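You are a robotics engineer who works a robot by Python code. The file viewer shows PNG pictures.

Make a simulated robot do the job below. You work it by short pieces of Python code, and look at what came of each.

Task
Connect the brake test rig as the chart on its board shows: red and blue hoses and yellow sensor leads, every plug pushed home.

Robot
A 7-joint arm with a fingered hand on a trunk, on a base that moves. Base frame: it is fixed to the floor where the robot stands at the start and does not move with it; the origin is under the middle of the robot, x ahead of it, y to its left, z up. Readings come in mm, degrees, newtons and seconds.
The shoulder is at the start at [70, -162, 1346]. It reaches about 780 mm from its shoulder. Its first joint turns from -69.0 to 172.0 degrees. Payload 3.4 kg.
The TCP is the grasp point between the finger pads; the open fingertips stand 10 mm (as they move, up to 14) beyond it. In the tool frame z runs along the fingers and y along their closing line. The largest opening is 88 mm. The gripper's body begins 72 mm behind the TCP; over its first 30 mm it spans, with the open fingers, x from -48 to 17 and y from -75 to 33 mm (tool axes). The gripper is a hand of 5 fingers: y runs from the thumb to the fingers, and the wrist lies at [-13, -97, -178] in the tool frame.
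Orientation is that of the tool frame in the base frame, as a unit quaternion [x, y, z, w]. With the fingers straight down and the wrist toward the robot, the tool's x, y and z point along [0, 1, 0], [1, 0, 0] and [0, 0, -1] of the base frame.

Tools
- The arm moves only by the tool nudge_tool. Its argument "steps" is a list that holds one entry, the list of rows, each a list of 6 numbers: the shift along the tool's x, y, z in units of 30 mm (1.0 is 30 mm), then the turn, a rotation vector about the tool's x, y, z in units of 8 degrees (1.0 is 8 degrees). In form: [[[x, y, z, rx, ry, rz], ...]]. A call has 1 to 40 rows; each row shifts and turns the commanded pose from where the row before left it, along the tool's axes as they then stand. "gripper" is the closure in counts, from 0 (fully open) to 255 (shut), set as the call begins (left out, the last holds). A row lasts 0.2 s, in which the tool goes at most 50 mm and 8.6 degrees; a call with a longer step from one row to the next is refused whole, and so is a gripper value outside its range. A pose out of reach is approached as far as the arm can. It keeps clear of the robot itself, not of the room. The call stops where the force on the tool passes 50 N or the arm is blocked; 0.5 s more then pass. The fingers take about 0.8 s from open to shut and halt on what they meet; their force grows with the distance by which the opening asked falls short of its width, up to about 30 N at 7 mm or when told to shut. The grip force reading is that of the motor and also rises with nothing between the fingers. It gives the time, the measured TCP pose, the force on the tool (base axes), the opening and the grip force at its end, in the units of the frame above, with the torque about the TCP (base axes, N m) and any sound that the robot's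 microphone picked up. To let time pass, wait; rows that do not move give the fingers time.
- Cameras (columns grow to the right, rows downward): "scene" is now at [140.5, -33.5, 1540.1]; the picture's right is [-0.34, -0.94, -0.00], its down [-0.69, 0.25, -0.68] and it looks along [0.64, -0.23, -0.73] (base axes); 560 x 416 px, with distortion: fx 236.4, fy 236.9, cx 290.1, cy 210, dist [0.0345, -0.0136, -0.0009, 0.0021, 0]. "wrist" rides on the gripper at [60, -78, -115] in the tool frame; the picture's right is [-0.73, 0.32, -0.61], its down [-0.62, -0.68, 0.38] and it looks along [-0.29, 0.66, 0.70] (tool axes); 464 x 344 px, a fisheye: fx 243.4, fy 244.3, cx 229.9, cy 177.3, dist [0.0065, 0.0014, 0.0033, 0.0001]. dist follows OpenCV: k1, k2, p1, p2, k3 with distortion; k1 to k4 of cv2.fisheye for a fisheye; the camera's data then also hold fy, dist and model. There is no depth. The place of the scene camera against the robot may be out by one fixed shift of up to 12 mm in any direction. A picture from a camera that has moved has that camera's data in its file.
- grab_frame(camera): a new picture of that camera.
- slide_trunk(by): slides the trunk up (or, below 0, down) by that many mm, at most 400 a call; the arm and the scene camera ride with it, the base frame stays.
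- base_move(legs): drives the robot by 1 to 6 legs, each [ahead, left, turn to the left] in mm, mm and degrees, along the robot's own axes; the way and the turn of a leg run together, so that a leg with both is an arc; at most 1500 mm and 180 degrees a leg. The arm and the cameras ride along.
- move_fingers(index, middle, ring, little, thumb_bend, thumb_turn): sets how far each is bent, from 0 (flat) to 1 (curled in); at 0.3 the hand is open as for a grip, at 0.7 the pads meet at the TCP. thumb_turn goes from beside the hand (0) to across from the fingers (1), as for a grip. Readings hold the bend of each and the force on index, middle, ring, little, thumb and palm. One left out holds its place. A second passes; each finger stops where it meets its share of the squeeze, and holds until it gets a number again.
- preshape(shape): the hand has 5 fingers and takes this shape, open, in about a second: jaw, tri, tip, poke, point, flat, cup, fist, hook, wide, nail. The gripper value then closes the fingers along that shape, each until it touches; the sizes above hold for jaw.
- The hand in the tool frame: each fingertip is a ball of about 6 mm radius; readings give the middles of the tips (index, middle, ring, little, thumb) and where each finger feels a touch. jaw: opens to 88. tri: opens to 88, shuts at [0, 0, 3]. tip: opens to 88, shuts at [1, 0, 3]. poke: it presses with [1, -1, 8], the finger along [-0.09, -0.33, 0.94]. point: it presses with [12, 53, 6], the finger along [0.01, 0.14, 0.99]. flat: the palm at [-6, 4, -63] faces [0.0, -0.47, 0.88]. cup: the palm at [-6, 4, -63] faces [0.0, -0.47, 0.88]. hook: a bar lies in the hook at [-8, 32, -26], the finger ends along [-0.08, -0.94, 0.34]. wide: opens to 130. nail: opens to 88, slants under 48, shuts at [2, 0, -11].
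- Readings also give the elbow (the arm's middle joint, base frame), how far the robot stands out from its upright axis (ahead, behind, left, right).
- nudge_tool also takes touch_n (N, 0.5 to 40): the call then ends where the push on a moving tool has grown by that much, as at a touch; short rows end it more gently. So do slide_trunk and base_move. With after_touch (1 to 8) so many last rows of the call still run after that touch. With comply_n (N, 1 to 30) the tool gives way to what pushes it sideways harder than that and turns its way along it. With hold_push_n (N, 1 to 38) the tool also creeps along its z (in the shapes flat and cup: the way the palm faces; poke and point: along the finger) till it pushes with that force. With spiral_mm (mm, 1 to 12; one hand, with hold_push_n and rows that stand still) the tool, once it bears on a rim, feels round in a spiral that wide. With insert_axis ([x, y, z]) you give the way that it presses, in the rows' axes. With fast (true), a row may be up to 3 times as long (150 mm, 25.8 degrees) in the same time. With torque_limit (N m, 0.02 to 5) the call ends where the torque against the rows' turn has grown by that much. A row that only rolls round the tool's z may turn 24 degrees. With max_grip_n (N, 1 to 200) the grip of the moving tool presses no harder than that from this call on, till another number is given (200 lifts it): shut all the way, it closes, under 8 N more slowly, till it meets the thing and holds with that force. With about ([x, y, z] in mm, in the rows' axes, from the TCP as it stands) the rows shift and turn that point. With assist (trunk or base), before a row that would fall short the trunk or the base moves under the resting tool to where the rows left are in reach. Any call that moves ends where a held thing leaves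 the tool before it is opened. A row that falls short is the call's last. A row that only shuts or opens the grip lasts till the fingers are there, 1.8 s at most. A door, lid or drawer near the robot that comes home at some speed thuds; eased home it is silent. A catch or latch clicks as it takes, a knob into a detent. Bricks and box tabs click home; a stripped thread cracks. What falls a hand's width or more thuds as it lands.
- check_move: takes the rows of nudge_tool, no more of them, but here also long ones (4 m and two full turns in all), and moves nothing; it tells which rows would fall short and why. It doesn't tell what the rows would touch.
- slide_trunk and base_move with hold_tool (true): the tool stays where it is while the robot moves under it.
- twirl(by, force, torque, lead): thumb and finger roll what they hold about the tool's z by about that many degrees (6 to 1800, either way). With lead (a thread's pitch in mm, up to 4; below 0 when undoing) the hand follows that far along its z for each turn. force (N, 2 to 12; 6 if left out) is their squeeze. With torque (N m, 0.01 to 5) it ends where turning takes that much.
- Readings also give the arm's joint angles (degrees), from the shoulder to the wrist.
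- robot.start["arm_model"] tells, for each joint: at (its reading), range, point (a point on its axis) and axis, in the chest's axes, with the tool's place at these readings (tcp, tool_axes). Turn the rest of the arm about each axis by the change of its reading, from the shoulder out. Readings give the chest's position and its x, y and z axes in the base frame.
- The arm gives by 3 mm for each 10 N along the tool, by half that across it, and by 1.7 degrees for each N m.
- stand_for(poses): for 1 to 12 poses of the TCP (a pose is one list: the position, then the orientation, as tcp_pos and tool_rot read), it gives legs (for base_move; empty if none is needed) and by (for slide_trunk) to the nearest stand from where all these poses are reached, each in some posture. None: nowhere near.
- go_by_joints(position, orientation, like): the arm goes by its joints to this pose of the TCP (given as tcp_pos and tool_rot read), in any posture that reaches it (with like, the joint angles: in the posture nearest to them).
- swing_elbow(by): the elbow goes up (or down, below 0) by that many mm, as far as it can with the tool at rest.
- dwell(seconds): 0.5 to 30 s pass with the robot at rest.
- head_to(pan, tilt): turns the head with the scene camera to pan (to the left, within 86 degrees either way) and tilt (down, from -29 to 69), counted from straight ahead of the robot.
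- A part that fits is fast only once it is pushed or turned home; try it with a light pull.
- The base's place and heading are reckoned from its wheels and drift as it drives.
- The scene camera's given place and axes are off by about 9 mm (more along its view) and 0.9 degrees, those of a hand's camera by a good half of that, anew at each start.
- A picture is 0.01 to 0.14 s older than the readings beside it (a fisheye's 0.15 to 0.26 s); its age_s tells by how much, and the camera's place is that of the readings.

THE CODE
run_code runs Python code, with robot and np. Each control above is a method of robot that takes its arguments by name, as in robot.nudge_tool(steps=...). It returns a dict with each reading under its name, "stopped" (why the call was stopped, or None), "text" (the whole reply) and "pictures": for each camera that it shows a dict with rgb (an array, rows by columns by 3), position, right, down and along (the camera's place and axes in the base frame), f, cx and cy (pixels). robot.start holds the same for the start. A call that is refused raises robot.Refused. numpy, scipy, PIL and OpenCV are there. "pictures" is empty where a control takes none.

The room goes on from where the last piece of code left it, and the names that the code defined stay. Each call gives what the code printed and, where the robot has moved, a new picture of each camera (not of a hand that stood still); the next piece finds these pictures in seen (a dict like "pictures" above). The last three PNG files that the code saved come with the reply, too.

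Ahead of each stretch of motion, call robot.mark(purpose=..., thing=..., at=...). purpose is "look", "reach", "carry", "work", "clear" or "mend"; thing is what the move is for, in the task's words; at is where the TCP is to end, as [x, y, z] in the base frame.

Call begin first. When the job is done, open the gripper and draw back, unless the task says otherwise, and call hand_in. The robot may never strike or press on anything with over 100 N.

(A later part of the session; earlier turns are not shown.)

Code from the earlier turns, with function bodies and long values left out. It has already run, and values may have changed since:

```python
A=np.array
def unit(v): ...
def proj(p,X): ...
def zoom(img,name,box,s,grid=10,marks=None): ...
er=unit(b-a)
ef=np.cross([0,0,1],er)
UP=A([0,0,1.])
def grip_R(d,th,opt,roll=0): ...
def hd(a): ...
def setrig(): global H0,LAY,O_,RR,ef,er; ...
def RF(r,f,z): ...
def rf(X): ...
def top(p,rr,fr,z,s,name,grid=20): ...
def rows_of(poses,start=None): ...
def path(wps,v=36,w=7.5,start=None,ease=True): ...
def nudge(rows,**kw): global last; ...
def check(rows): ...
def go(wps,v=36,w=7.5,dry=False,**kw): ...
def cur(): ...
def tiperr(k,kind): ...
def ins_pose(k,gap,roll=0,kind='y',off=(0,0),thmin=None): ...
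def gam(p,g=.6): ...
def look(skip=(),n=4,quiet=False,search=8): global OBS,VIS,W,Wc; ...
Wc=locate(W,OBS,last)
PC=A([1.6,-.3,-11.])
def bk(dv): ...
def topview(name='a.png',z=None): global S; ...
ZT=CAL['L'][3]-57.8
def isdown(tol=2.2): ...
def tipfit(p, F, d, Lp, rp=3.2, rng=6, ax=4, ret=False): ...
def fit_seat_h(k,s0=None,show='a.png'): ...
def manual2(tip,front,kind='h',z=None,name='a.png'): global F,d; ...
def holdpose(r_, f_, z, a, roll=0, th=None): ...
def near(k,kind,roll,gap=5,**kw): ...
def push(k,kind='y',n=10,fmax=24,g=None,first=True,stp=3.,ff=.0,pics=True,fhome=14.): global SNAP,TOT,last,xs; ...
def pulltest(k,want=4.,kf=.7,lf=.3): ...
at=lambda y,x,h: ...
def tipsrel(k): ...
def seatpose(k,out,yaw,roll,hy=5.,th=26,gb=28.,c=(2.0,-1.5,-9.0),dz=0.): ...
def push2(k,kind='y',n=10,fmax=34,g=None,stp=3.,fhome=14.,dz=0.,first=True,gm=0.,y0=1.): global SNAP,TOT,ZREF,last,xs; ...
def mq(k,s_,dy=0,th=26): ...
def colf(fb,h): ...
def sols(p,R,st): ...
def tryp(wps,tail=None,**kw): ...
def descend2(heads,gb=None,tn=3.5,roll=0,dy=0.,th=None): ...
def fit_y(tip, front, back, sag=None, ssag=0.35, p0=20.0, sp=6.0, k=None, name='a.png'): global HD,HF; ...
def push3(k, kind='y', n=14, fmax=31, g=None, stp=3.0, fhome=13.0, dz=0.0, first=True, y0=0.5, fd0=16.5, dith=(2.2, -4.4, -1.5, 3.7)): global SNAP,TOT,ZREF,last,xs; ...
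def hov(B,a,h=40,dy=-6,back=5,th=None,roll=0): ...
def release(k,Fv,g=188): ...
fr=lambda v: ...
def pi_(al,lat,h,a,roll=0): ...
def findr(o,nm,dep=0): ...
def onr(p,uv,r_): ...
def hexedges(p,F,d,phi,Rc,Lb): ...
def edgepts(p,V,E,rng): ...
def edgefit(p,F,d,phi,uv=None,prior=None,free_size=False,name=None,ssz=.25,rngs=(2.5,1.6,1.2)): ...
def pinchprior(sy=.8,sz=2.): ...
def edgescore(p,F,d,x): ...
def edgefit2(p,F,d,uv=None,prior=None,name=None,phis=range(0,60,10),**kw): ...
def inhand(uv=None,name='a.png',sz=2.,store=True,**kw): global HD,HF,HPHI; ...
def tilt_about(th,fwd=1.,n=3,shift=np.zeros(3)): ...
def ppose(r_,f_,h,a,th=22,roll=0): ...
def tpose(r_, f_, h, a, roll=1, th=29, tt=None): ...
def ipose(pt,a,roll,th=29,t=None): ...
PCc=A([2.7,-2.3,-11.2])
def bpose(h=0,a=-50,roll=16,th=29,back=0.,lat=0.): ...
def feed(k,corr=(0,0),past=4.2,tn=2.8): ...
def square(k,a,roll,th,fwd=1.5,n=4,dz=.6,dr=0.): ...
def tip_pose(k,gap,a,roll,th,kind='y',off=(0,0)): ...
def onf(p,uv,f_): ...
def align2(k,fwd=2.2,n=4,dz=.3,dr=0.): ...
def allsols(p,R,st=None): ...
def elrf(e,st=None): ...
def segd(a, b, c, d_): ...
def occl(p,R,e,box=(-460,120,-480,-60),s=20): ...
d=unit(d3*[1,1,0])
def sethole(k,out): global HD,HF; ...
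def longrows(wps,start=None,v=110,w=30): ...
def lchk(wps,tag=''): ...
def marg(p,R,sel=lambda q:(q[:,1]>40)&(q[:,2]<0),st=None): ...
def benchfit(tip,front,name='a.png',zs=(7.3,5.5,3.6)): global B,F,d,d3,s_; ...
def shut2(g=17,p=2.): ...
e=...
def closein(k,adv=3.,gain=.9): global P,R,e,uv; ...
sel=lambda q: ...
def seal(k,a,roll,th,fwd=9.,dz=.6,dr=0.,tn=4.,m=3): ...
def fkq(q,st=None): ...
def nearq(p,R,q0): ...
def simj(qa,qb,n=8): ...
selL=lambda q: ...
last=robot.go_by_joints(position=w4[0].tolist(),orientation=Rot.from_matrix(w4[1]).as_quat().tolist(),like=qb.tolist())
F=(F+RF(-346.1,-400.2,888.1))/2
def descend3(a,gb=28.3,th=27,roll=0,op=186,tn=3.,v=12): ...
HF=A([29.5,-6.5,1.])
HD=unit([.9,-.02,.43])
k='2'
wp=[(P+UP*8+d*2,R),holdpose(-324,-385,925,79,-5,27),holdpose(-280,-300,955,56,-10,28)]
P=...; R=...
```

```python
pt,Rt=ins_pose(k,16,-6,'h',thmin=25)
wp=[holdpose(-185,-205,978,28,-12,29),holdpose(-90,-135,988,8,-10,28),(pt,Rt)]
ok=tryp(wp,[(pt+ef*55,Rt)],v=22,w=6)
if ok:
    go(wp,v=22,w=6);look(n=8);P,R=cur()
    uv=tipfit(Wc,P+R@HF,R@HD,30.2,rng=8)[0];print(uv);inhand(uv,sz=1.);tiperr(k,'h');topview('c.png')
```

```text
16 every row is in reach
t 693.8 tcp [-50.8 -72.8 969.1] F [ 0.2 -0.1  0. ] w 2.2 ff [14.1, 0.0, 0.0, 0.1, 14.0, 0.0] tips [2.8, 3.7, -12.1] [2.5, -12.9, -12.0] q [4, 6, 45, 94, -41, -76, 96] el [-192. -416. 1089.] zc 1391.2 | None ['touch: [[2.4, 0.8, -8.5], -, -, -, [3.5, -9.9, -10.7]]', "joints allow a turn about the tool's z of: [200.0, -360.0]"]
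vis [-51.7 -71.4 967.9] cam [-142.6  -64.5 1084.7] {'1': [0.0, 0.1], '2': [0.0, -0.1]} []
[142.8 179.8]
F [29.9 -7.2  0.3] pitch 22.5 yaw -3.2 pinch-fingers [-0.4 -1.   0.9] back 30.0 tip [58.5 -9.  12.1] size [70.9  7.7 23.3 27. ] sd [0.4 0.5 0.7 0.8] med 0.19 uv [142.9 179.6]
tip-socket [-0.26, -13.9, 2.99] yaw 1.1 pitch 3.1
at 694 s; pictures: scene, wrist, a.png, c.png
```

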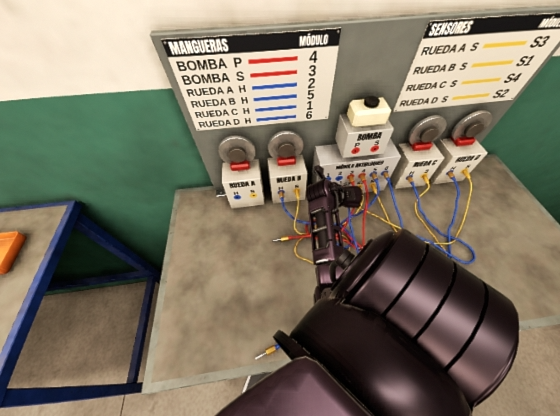

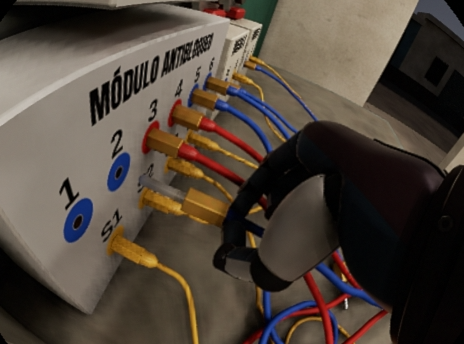

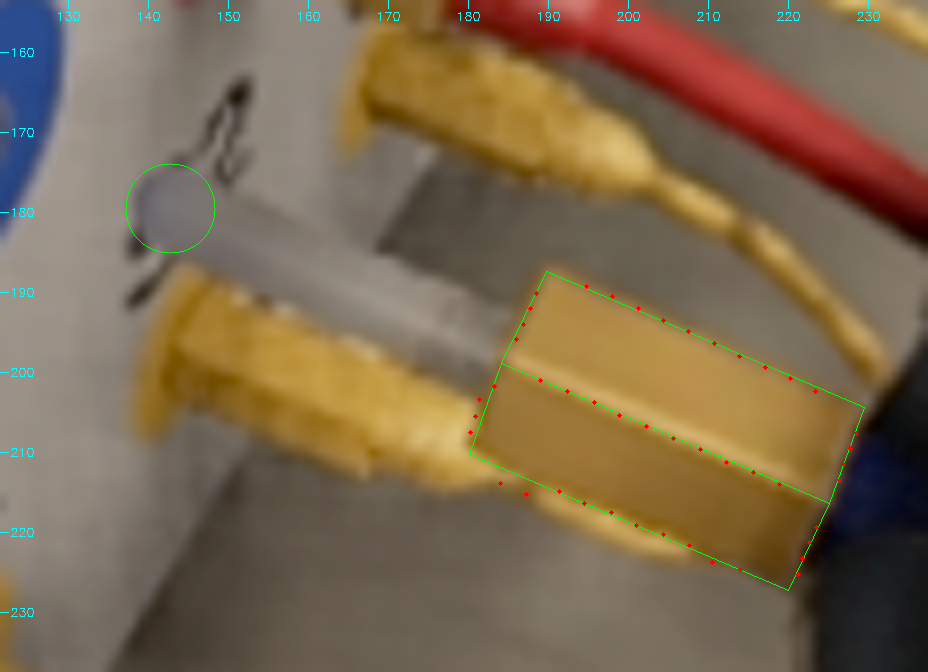

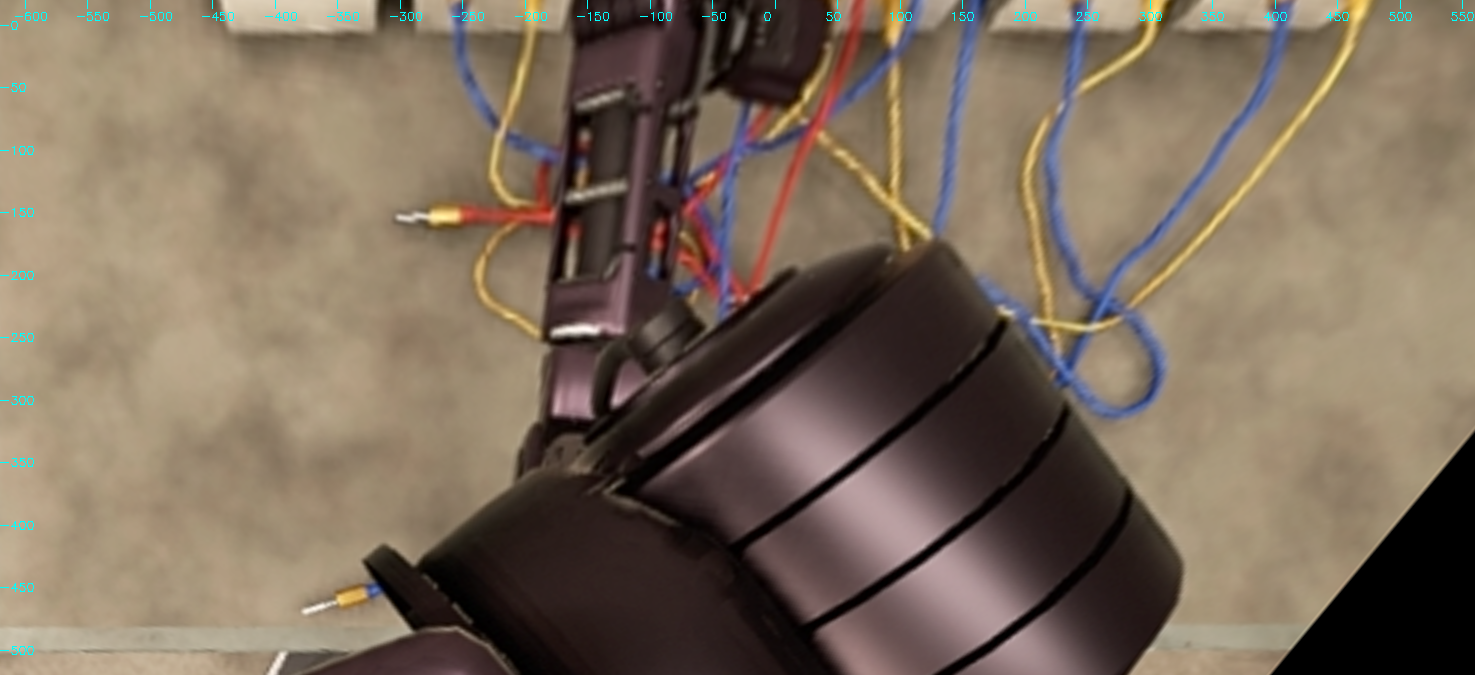

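```python
def near2(k,roll,thmin=24,gap=5):
    global e,uv,P,R
    near(k,'h',roll,gap,thmin=thmin)
    look(n=8);P,R=cur();uv=tipfit(Wc,P+R@HF,R@HD,30.2,rng=4,ax=3)[0];print(uv)
    inhand(uv,sz=1.,name='c.png');e=tiperr(k,'h');c=proj(Wc,RF(*LAY[k]))
    zoom(gam(Wc,.6)['rgb'],'b.png',(c[0]-30,c[1]-30,c[0]+70,c[1]+50),10,marks=[c,proj(Wc,RF(*LAY[k])-ef*(3.2-e[1])),uv])
near2(k,-6)
```

```text
t 694.9 tcp [-51.9 -63.6 966.5] F [-0.4 -0.4 -0.1] w 2.2 ff [14.0, 0.0, 0.0, 0.1, 14.0, 0.0] tips [2.8, 3.7, -12.1] [2.5, -12.9, -12.0] q [7, 7, 46, 91, -43, -76, 95] el [-202. -408. 1094.] zc 1391.7 | None ['touch: [[3.6, 1.0, -8.7], -, -, -, [3.7, -9.2, -10.0]]', "joints allow a turn about the tool's z of: [190.0, -360.0]"]
vis [-51.9 -63.3 966.4] cam [-143.4  -52.1 1082.4] {'1': [0.1, 0.0], '2': [-0.1, -0.0]} []
[143.7 180.1]
F [29.6 -7.1  0.7] pitch 24.3 yaw -1.8 pinch-fingers [-0.2 -1.6  0.4] back 29.9 tip [57.9 -8.  13.4] size [61.6  7.5 23.4 27. ] sd [0.5 0.6 0.7 0.8] med 0.14 uv [143.7 180. ]
tip-socket [1.27, -5.39, -1.34] yaw -1.3 pitch -0.1
at 695 s; pictures: scene, wrist, c.png, b.png
```

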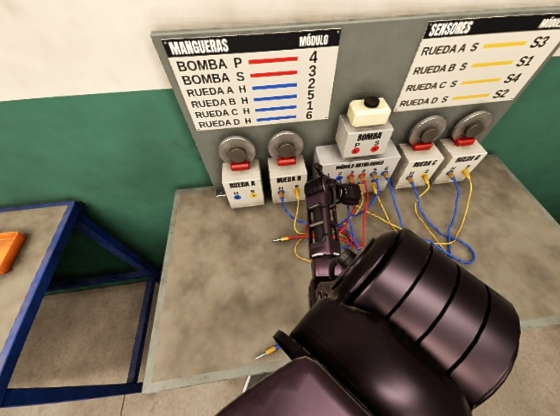

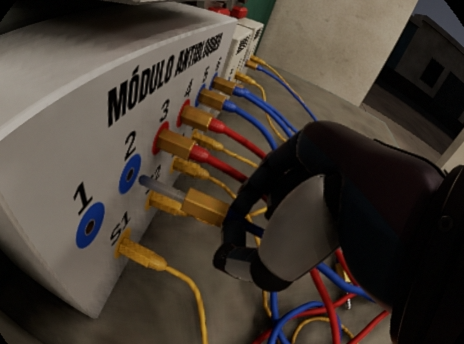

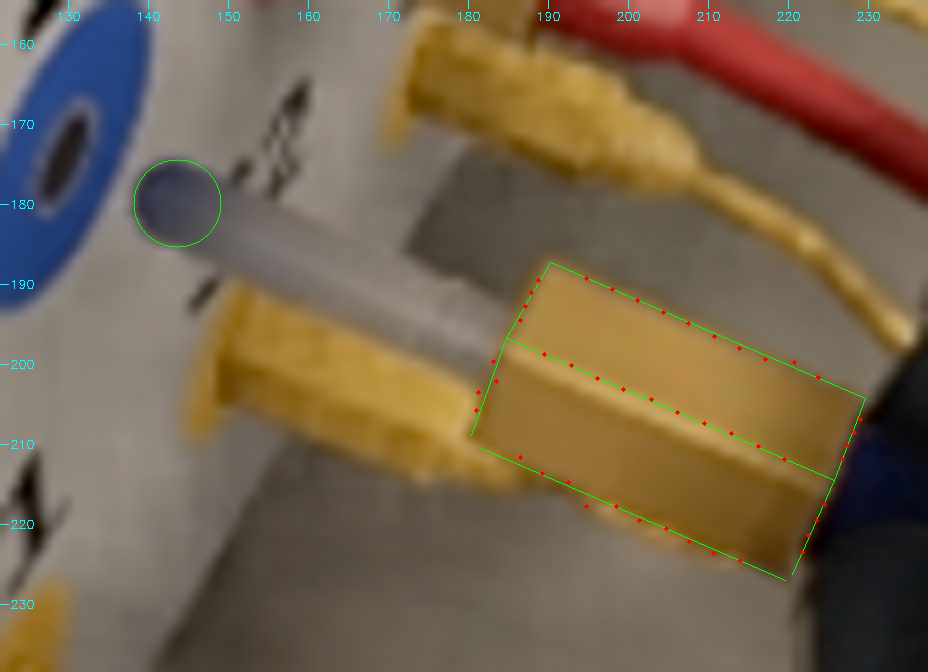

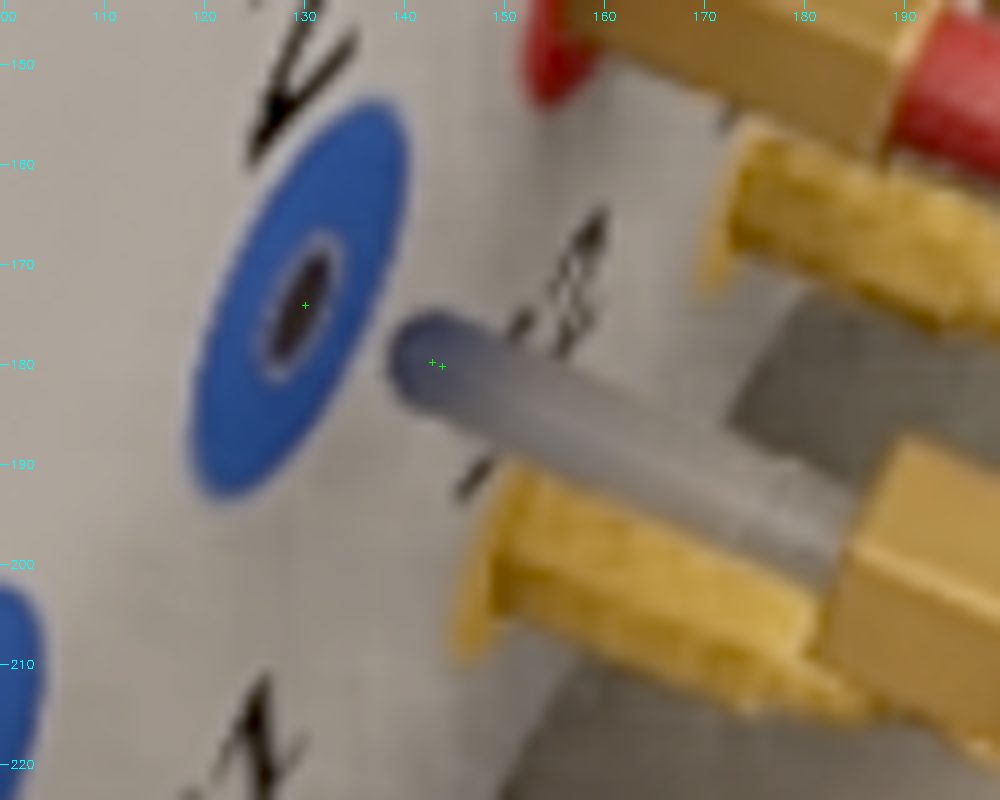

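```python
feed(k,(-.7,.9))
```

```text
t 697.5 tcp [-52.5 -53.4 967.2] F [-0.4 -0.4  0.6] w 1.9 ff [13.9, 0.0, 0.0, 0.1, 14.3, 0.0] tips [2.5, 3.2, -11.5] [2.5, -12.9, -12.0] q [9, 8, 46, 88, -44, -75, 95] el [-202. -396. 1096.] zc 1391.7 | None ['touch: [[4.1, 1.0, -9.6], -, -, -, [2.6, -9.5, -9.1]]', "joints allow a turn about the tool's z of: [190.0, -360.0]"]
vis [-53.  -53.  967.3] cam [-144.2  -42.  1083.5] {'1': [0.0, -0.0]} []
tip-socket [0.1, 4.89, -0.41] yaw -1.2 pitch -0.1
F [-0.4 -0.4  0.6] M about hole [-30.3  13.5 -23.1]
index [  8.2 -55.5   0.6] thumb [ -7.9 -54.9  -0.7] mid [  0.2 -55.2  -0. ]
at 698 s; pictures: scene, wrist, b.png
```

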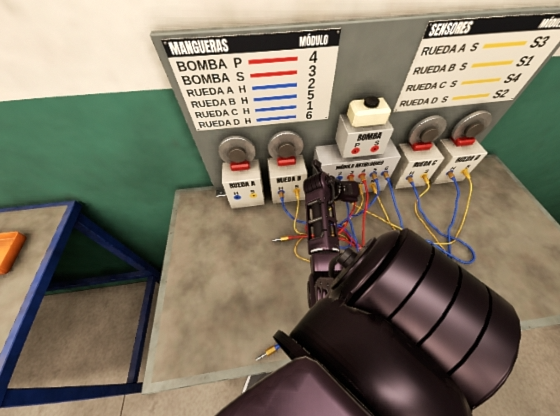

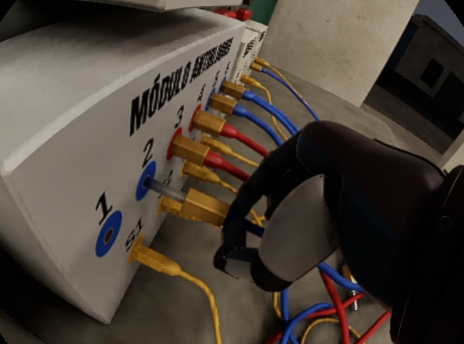

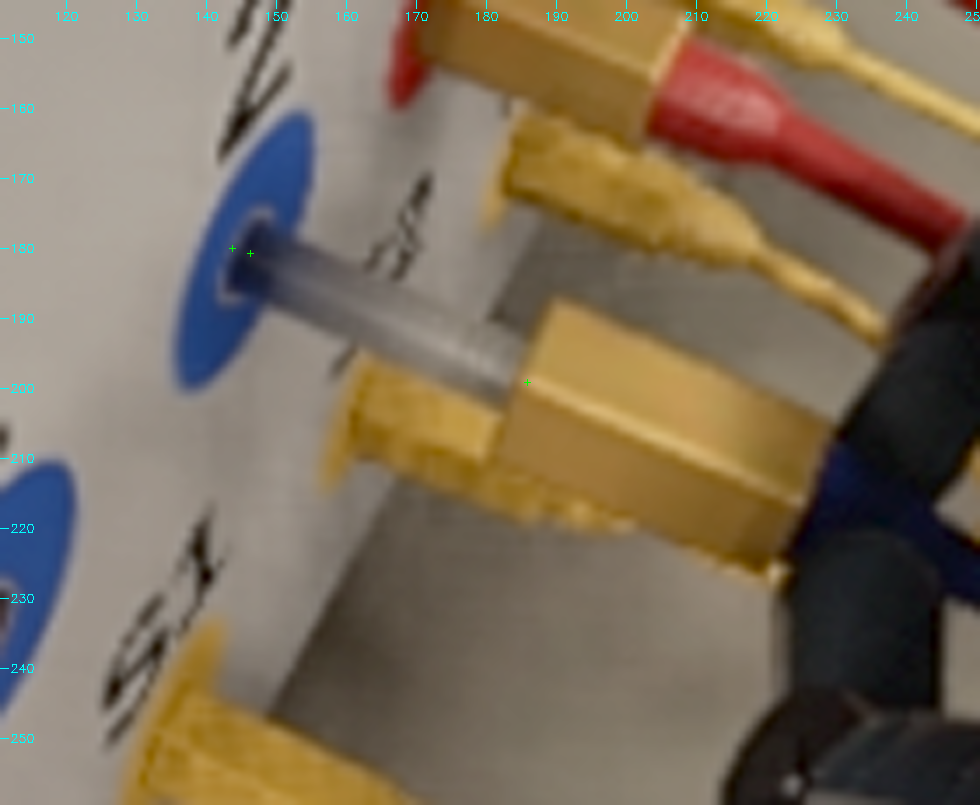

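```python
seal(k,-1.5,-6,26.5,fwd=7.5,dz=1.)
P,R=cur();xs,im=fit_seat_h(k,-rf(P+R@PCc)[1]-30,show='b.png')
if abs(xs[1])<3 and xs[0]<21:
    sethole(k,xs[0]);push(k,'h',n=8,g=18,stp=[5,5.5,5.5,4.5,4,3.5,3,3])
```

```text
cam at seat [-144.3  -21.4 1089.3] every row is in reach

t 698.8 tcp [-50.7 -49.7 968.9] F [ 0.  -1.2 -1.1] w 1.7 ff [14.3, 0.0, 0.1, 0.0, 14.6, 0.1] tips [3.5, 4.1, -11.8] [1.2, -13.5, -12.2] q [8, 8, 46, 89, -43, -73, 96] el [-198. -396. 1096.] zc 1391.7 | None ['touch: [[3.2, 1.2, -9.5], -, -, -, [2.2, -9.6, -9.6]]', "joints allow a turn about the tool's z of: [190.0, -360.0]"]
index [  9.5 -50.5   2.7] thumb [ -8.  -52.2   0.1] mid [  0.8 -51.4   1.4]
F [ 0.  -1.2 -1.1] M about hole [52.9 33.1  3.6]
seat: out 19.9 yaw 3.2 lat -2.9 grip back 31.4 phi 23
at 699 s; pictures: scene, wrist, b.png
```

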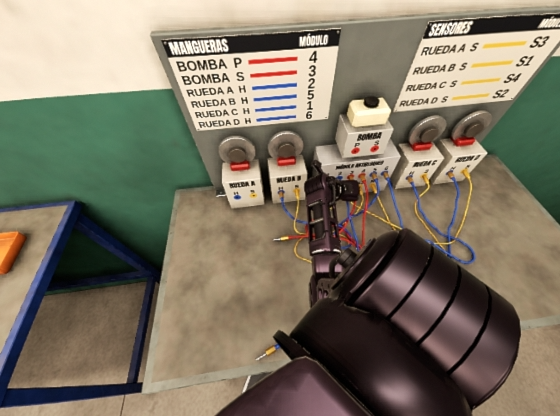

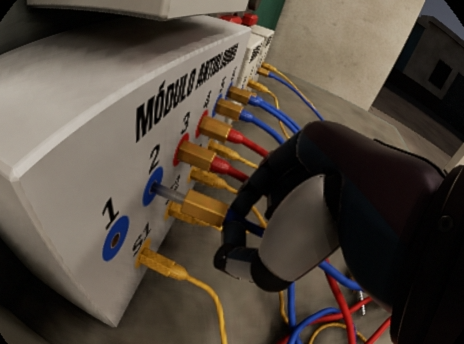

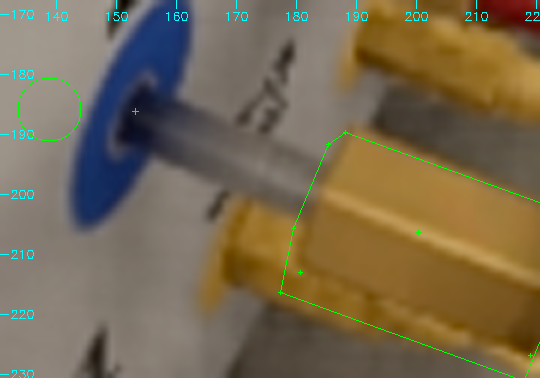

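```python
sethole(k,21.4);push(k,'h',n=9,g=18,stp=[5,5.5,5.5,5,4.5,4,3.5,3,3])
```

```text
F [ 0.  -1.2 -1.1] M about hole [52.9 33.1  3.6]
t 699.5 tcp [-50.8 -44.6 970.7] w 1.1 ff 17.0 16.3   | F [-0.1 -8.  -0.3] M about hole [ 11.9 -15.2 -44.7]
seat: out 18.2 yaw 1.8 lat -2.0 grip back 29.6 phi 33
t 700.3 tcp [-51.8 -40.8 969.6] w 1.3 ff 19.7 18.4   | F [-0.9 -9.8  1.3] M about hole [ -41.6   26.3 -142.4]
seat: out 14.2 yaw 2.7 lat -2.4 grip back 29.3 phi 32
t 701.0 tcp [-52.2 -38.6 969.9] w 1.6 ff 24.6 19.1   | F [ -0.6 -14.2   1.2] M about hole [ -53.9    9.6 -165.6]
seat: out 11.8 yaw 1.7 lat -2.2 grip back 29.3 phi 31
t 701.7 tcp [-53.8 -30.4 970.9] w 1.5 ff 22.5 18.0   | F [  0.6 -11.3   0.6] M about hole [ -38.    18.3 -125.2]
seat: out 5.1 yaw 1.2 lat -2.6 grip back 28.8 phi 36
t 702.4 tcp [-53.6 -25.5 971.2] w 1.5 ff 22.8 17.5  snap | F [  0.9 -11.2   0.6] M about hole [ -32.9  -38.  -122.1]
seat: out 1.6 yaw -2.1 lat -1.8 grip back 27.9 phi 35
t 703.2 tcp [-54.  -25.3 971.3] w 1.5 ff 26.9 16.5   | F [  2.5 -15.4  -0.2] M about hole [ -7.9 -21.2 -68.6]
seat: out 1.0 yaw -2.4 lat -1.9 grip back 27.7 phi 37
snap True commanded [-5.  28.5  0.9]
at 703 s; pictures: scene, wrist, a.png
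```

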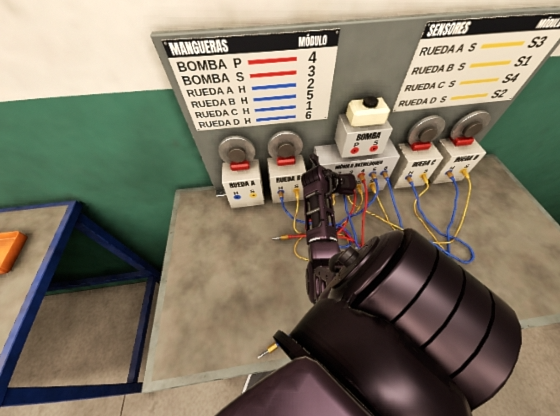

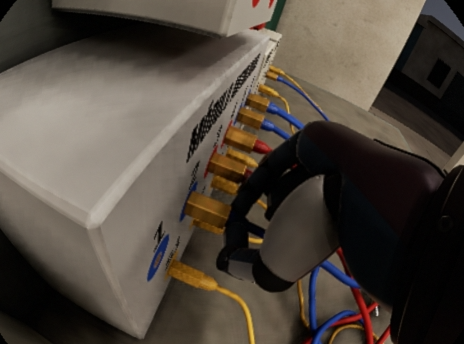

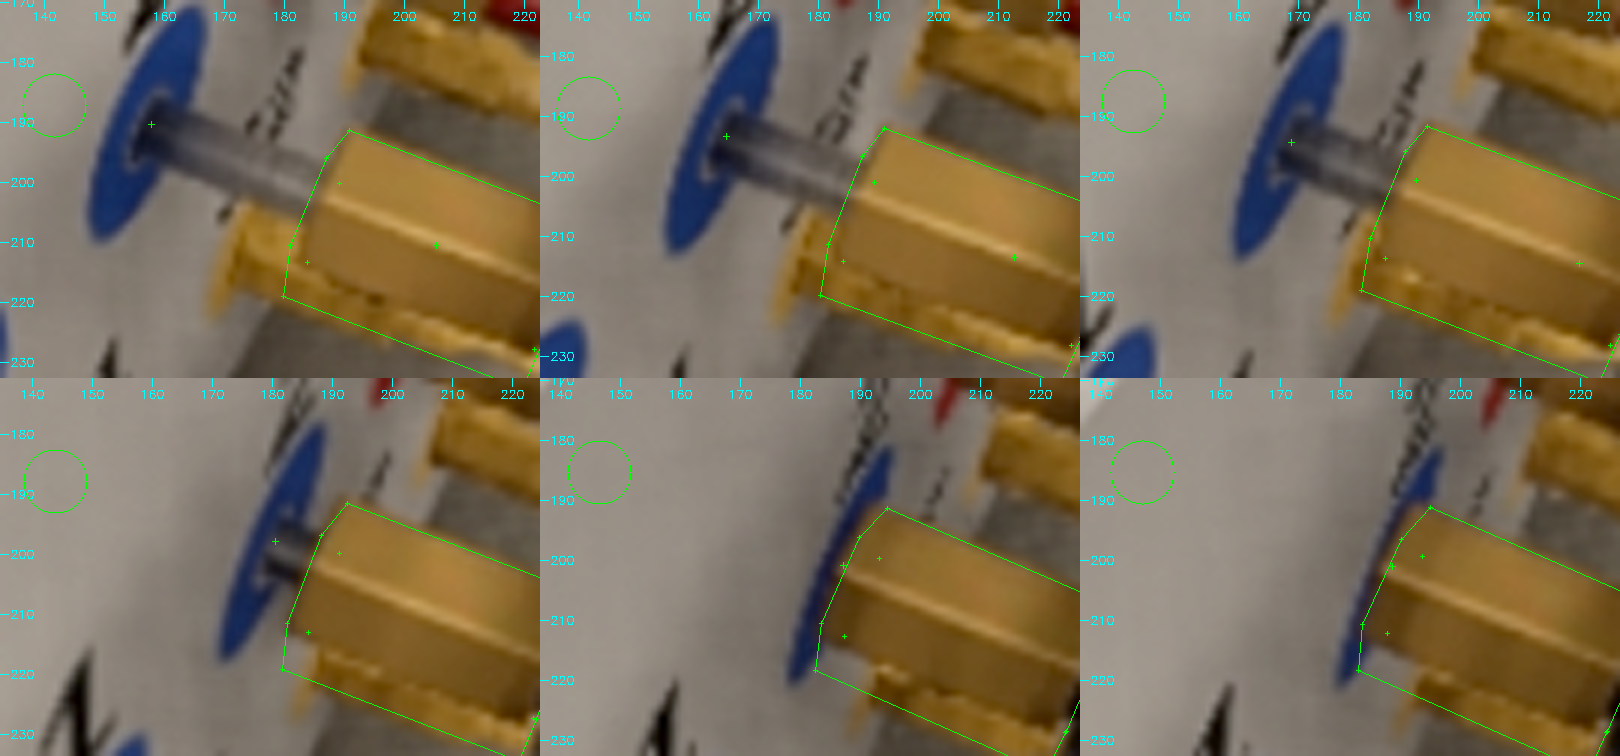

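```python
Fv=pulltest(k,4,.62);look(quiet=True);xs,im=fit_seat_h(k,.5)
if xs[0]<1.6 and Fv[1]>2: release(k,Fv,208)
look(quiet=True);c=proj(Wc,RF(*LAY[k]));zoom(gam(Wc,.6)['rgb'],'b.png',(c[0]-45,c[1]-85,c[0]+105,c[1]+60),6,marks=[c])
```

```text
F [  2.5 -15.4  -0.2] M about hole [-16.3 -22.7 -56.9]
t 704.5 tcp [-55.3 -28.3 970.6] F [2.5 4.  1. ] w 0.5 ff [19.4, 0.1, 0.0, 0.1, 15.4, 0.0] tips [3.7, 3.9, -9.9] [1.0, -11.9, -11.2] q [11, 10, 45, 84, -44, -72, 97] el [-201. -376. 1102.] zc 1392.9 | None ['mean force: [2.35, -3.78, 0.67]', 'touch: [[5.4, 0.9, -6.6], -, -, -, [1.5, -9.3, -9.2]]', "joints allow a turn about the tool's z of: [180.0, -360.0]"]
F [2.6 3.8 0.8] M about hole [-62.3  13.7   8.4]
seat: out 0.6 yaw -1.7 lat -2.3 grip back 29.8 phi 33
t 705.4 tcp [-56.3 -29.2 968.5] F [0.4 0.5 0. ] w 17.7 ff [0.0, 0.0, 0.0, 0.0, 0.0, 0.1] tips [2.6, 15.3, -10.5] [2.8, -15.6, -10.9] q [11, 10, 45, 84, -44, -72, 97] el [-200. -378. 1101.] zc 1394.1 | None ["joints allow a turn about the tool's z of: [180.0, -360.0]"]
at 705 s; pictures: scene, wrist, a.png, b.png
```

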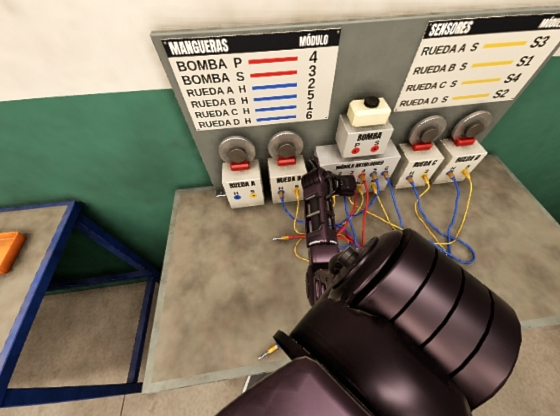

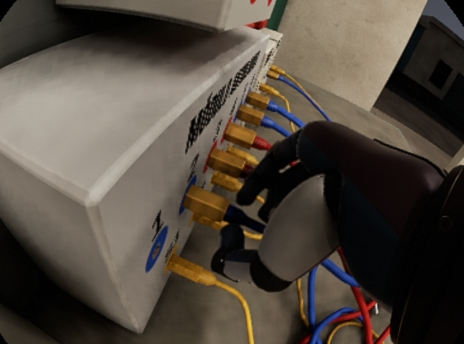

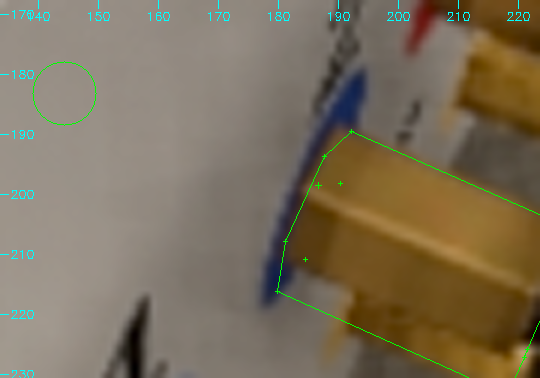

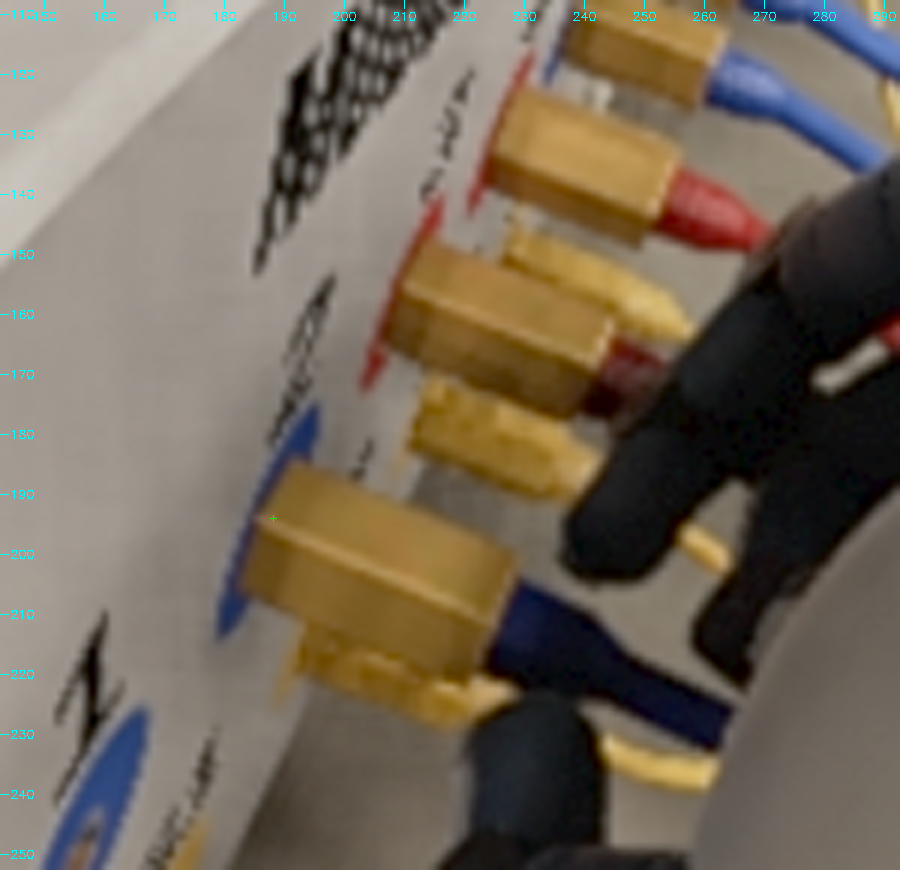

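```python
P,R=cur();w1=(P-R[:,2]*22-ef*8,R)
Bb=RF(8,-212,ZT+7)
w2=holdpose(-45,-125,1035,15,-6,28)
for a in(98,90):
    w4=hov(Bb,a,55,th=27,back=8);w5=hov(Bb,a,0,0,0,th=27)
    car=[holdpose(30,-210,915,a,0,27),holdpose(10,-215,975,92,0,27),holdpose(-90,-205,995,85,-5,27),holdpose(-185,-175,995,70,-8,27),holdpose(-140,-130,992,30,-10,28),holdpose(-99,-75,978,0,-6,26),holdpose(-99,-20,978,0,-6,28)]
    lchk([w1,w2,w4,w5],a);lchk([w1,w2,w4,w5]+car,a);print(allsols(*w5))
for c_ in car: print(allsols(*c_))
```

```text
98 6 every row is in reach
98 15 would fall short: row 11 (row 11: the arm would meet the robot's body; short by 11.0 mm and 6.0 degrees; another posture of the arm reaches the last pose; with assist the robot looks for a place from which the rows are in reach)
['out 40 [-26, 72, -65, 63, -107, -48, -125]', 'outflip 40 [-26, 72, -65, 63, 73, 48, 55]']
90 6 every row is in reach
90 15 would fall short: row 11 (row 11: the arm would meet the robot's body; short by 12.0 mm and 7.0 degrees; another posture of the arm reaches the last pose; with assist the robot looks for a place from which the rows are in reach)
['out 41 [-21, 74, -73, 68, -92, -49, -131]', 'outflip 41 [-21, 74, -73, 68, 88, 49, 49]']
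['out 36 [-24, 78, -75, 70, -92, -53, -127]', 'outflip 36 [-24, 78, -75, 70, 88, 53, 53]']
['out 25 [-40, 18, 63, 88, 84, -60, -26]', 'outflip 18 [-37, 16, 66, 88, -99, 64, 153]']
['out 30 [-35, 5, 57, 112, 61, -54, -4]', 'mid 25 [-29, 1, 63, 112, 59, -61, -10]', 'outflip 31 [13, 94, -102, 112, 119, 55, 15]']
['out 21 [-44, 28, 17, 122, -8, -43, 90]', 'mid 21 [-31, 3, 34, 122, 14, -45, 42]', 'in 16 [-18, -12, 50, 122, 24, -53, 13]', 'outflip 12 [-28, 79, -39, 122, 152, 65, -19]']
['out 17 [-21, 8, 25, 116, -29, -67, 94]', 'mid 26 [-15, -2, 34, 116, -30, -61, 81]', 'in 17 [-8, -11, 44, 116, -29, -54, 67]', 'outflip 13 [-21, 8, 25, 116, 151, 67, -86]']
['out 4 [75, 66, -136, 95, 44, -77, -163]', 'mid 22 [65, -8, 121, 95, -59, -12, 36]', 'in 14 [52, -13, 104, 95, -67, -26, 57]', 'outflip 4 [75, 66, -136, 95, -136, 77, 17]']
['out 17 [17, 5, 47, 81, -51, -67, 97]', 'mid 31 [27, -2, 62, 81, -61, -56, 88]', 'outflip 17 [17, 5, 47, 81, 129, 67, -83]']
at 705 s; pictures: scene, wrist
```

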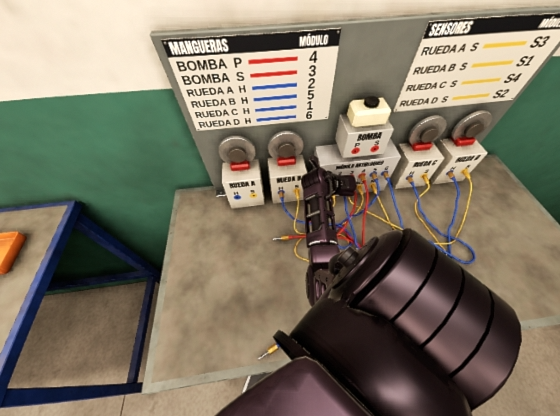

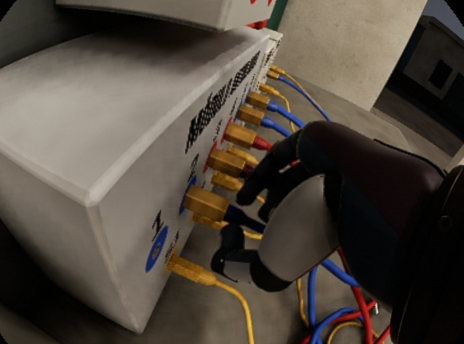

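```python
w4=hov(Bb,97,55,th=27,back=8)
ps=path([w1,w2,w4]);print(check(rows_of(ps))[:100])
robot.mark(purpose='clear',thing='plug in 2',at=w2[0].tolist());nudge(rows_of(ps[:4]))
robot.mark(purpose='reach',thing='free plug of the C H hose',at=w4[0].tolist());nudge(rows_of(ps[4:]),gripper=186)
look(n=6);P,R=cur();topview('a.png');top(gam(Wc,.7),(-200,150),(-360,-60),ZT+7,3.6,'b.png',20)
```

```text
every row is in reach
fingertips at the last pose, as now bent (base frame): [[691.0, -222.0, 944.0]
t 706.8 tcp [ -41.3 -123.1 1026.7] F [-0.9 -0.4 -0.6] w 17.0 ff [0.1, 0.0, 0.1, 0.1, 0.0, 0.0] tips [2.4, 13.7, -10.8] [2.8, -15.6, -10.9] q [-12, 3, 50, 120, -19, -74, 76] el [-150. -499. 1086.] zc 1392.5 | None ["joints allow a turn about the tool's z of: [300.0, -110.0]"]
t 710.5 tcp [  12.2 -218.4  932.4] F [ 0.3 -0.1 -0.9] w 23.8 ff [0.0, 0.0, 0.0, 0.0, 0.0, 0.1] tips [1.7, 18.3, -10.5] [2.9, -19.1, -10.9] q [-51, 29, 45, 79, 109, -44, -41] el [  43. -523. 1212.] zc 1390.7 | None ["joints allow a turn about the tool's z of: [10.0, -40.0]"]
vis [  11.2 -219.   932.4] cam [  20.4 -297.2 1057.9] {'AH': [-0.0, -0.0], 'AS': [-0.1, 0.1], '1': [0.1, -0.0]} []
at 711 s; pictures: scene, wrist, a.png, b.png
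```

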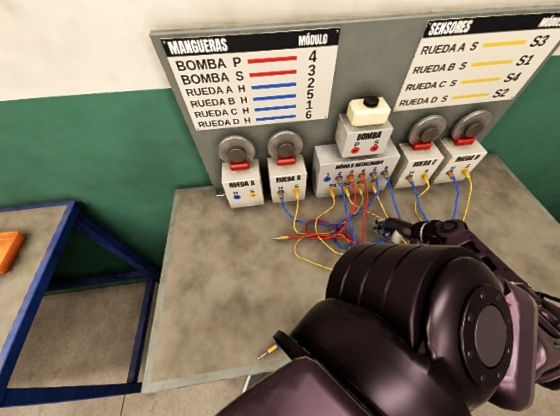

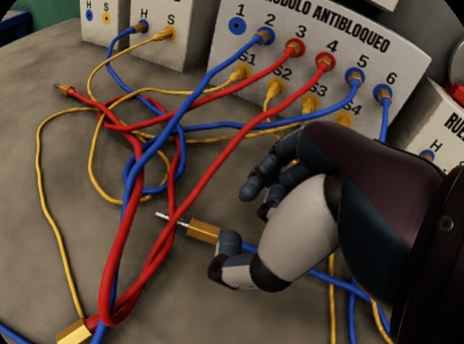

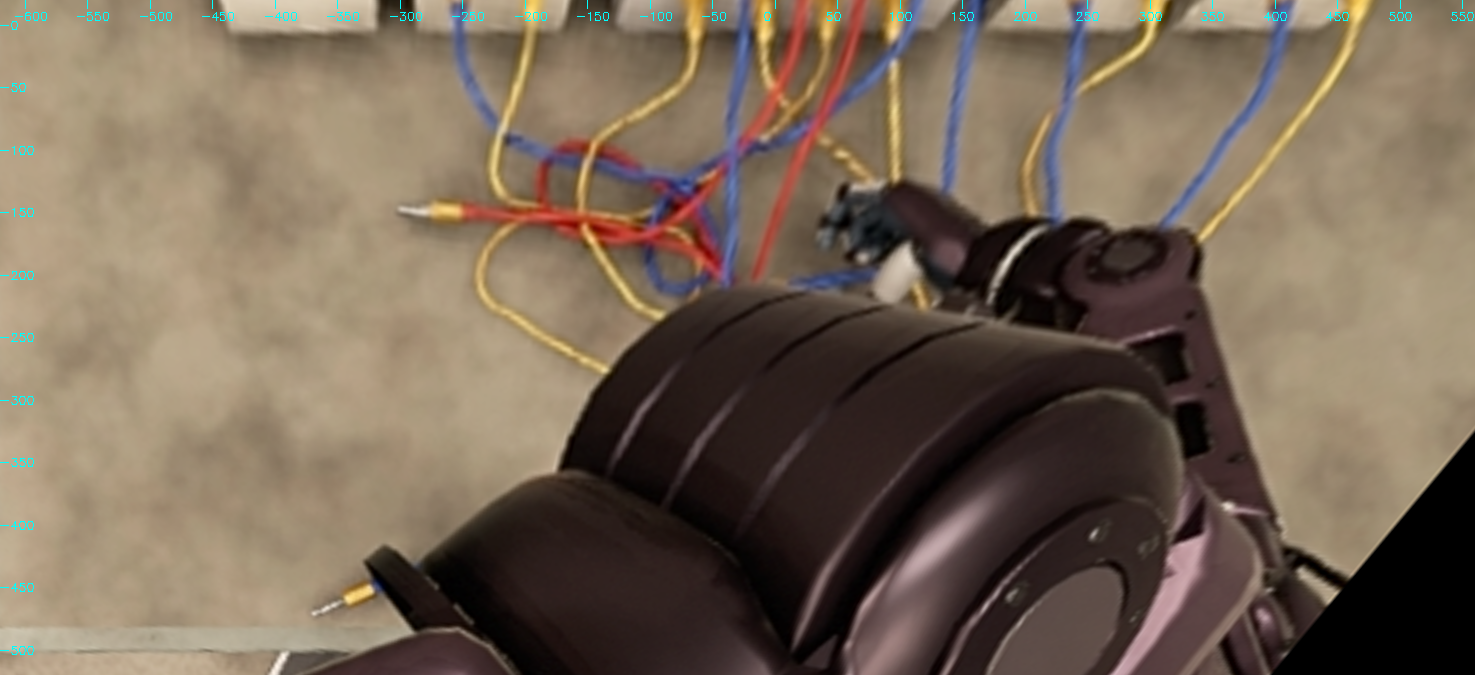

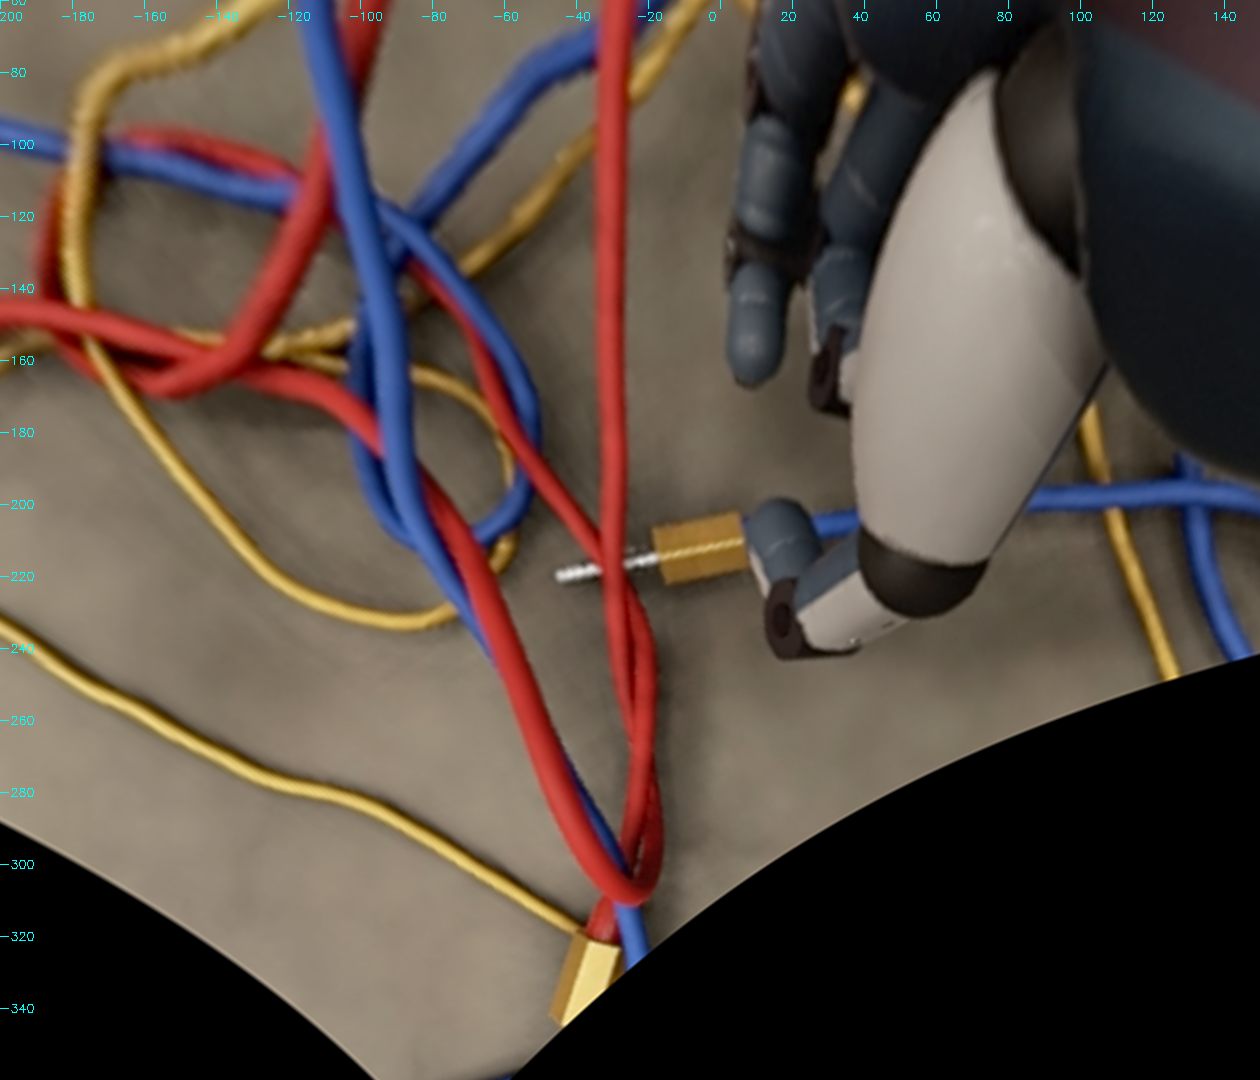

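```python
zoom(gam(Wc,.6)['rgb'],'b.png',(140,195,245,260),10)
benchfit((159,215.2),(189.3,226.5));a0=np.degrees(np.arctan2(-(d@er),d@ef))
gp,Rg=bpose(0,98,0,27);gp[2]=ZT+7.3-(Rg@PCc)[2]
for nm,tl in [('A',[holdpose(-80,-205,1005,85,-8,29),holdpose(-170,-170,1000,62,-14,31),holdpose(-135,-125,992,28,-12,30)]),
              ('B',[holdpose(-80,-200,1005,80,0,29),holdpose(-170,-160,1000,60,0,29),holdpose(-135,-125,992,28,-6,29)]),
              ('C',[holdpose(-80,-200,1005,75,-10,29),holdpose(-165,-160,1000,48,-10,31),holdpose(-130,-120,992,22,-10,30)])]:
    car=[holdpose(42,-205,900,98,0,27),holdpose(35,-210,975,95,0,27)]+tl+[holdpose(-99,-75,978,0,-6,26),holdpose(-99,-20,978,0,-6,28)]
    lchk([(gp+UP*14,Rg),(gp-UP*3,Rg)]+car,nm)
```

```text
F [ -15.9 -214.6  888.2] pitch -5.5 heading 99.8 [62.8  7.7 23.6 27. ] [0.2 0.3 0.4 0.7 1.2] B [  12.  -209.7  890.9] h 10.1
A 11 would fall short: row 7 (row 7: the arm would meet the robot's body; short by 32.0 mm and 8.0 degrees; another posture of the arm reaches the last pose; with assist the robot looks for a place from which the rows are in reach)
B 11 every row is in reach
C 10 would fall short: row 7 (row 7: the arm would meet the robot's body; short by 58.0 mm and 16.0 degrees; another posture of the arm reaches the last pose; with assist the robot looks for a place from which the rows are in reach)
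at 711 s; pictures: scene, wrist, b.png, a.png
```

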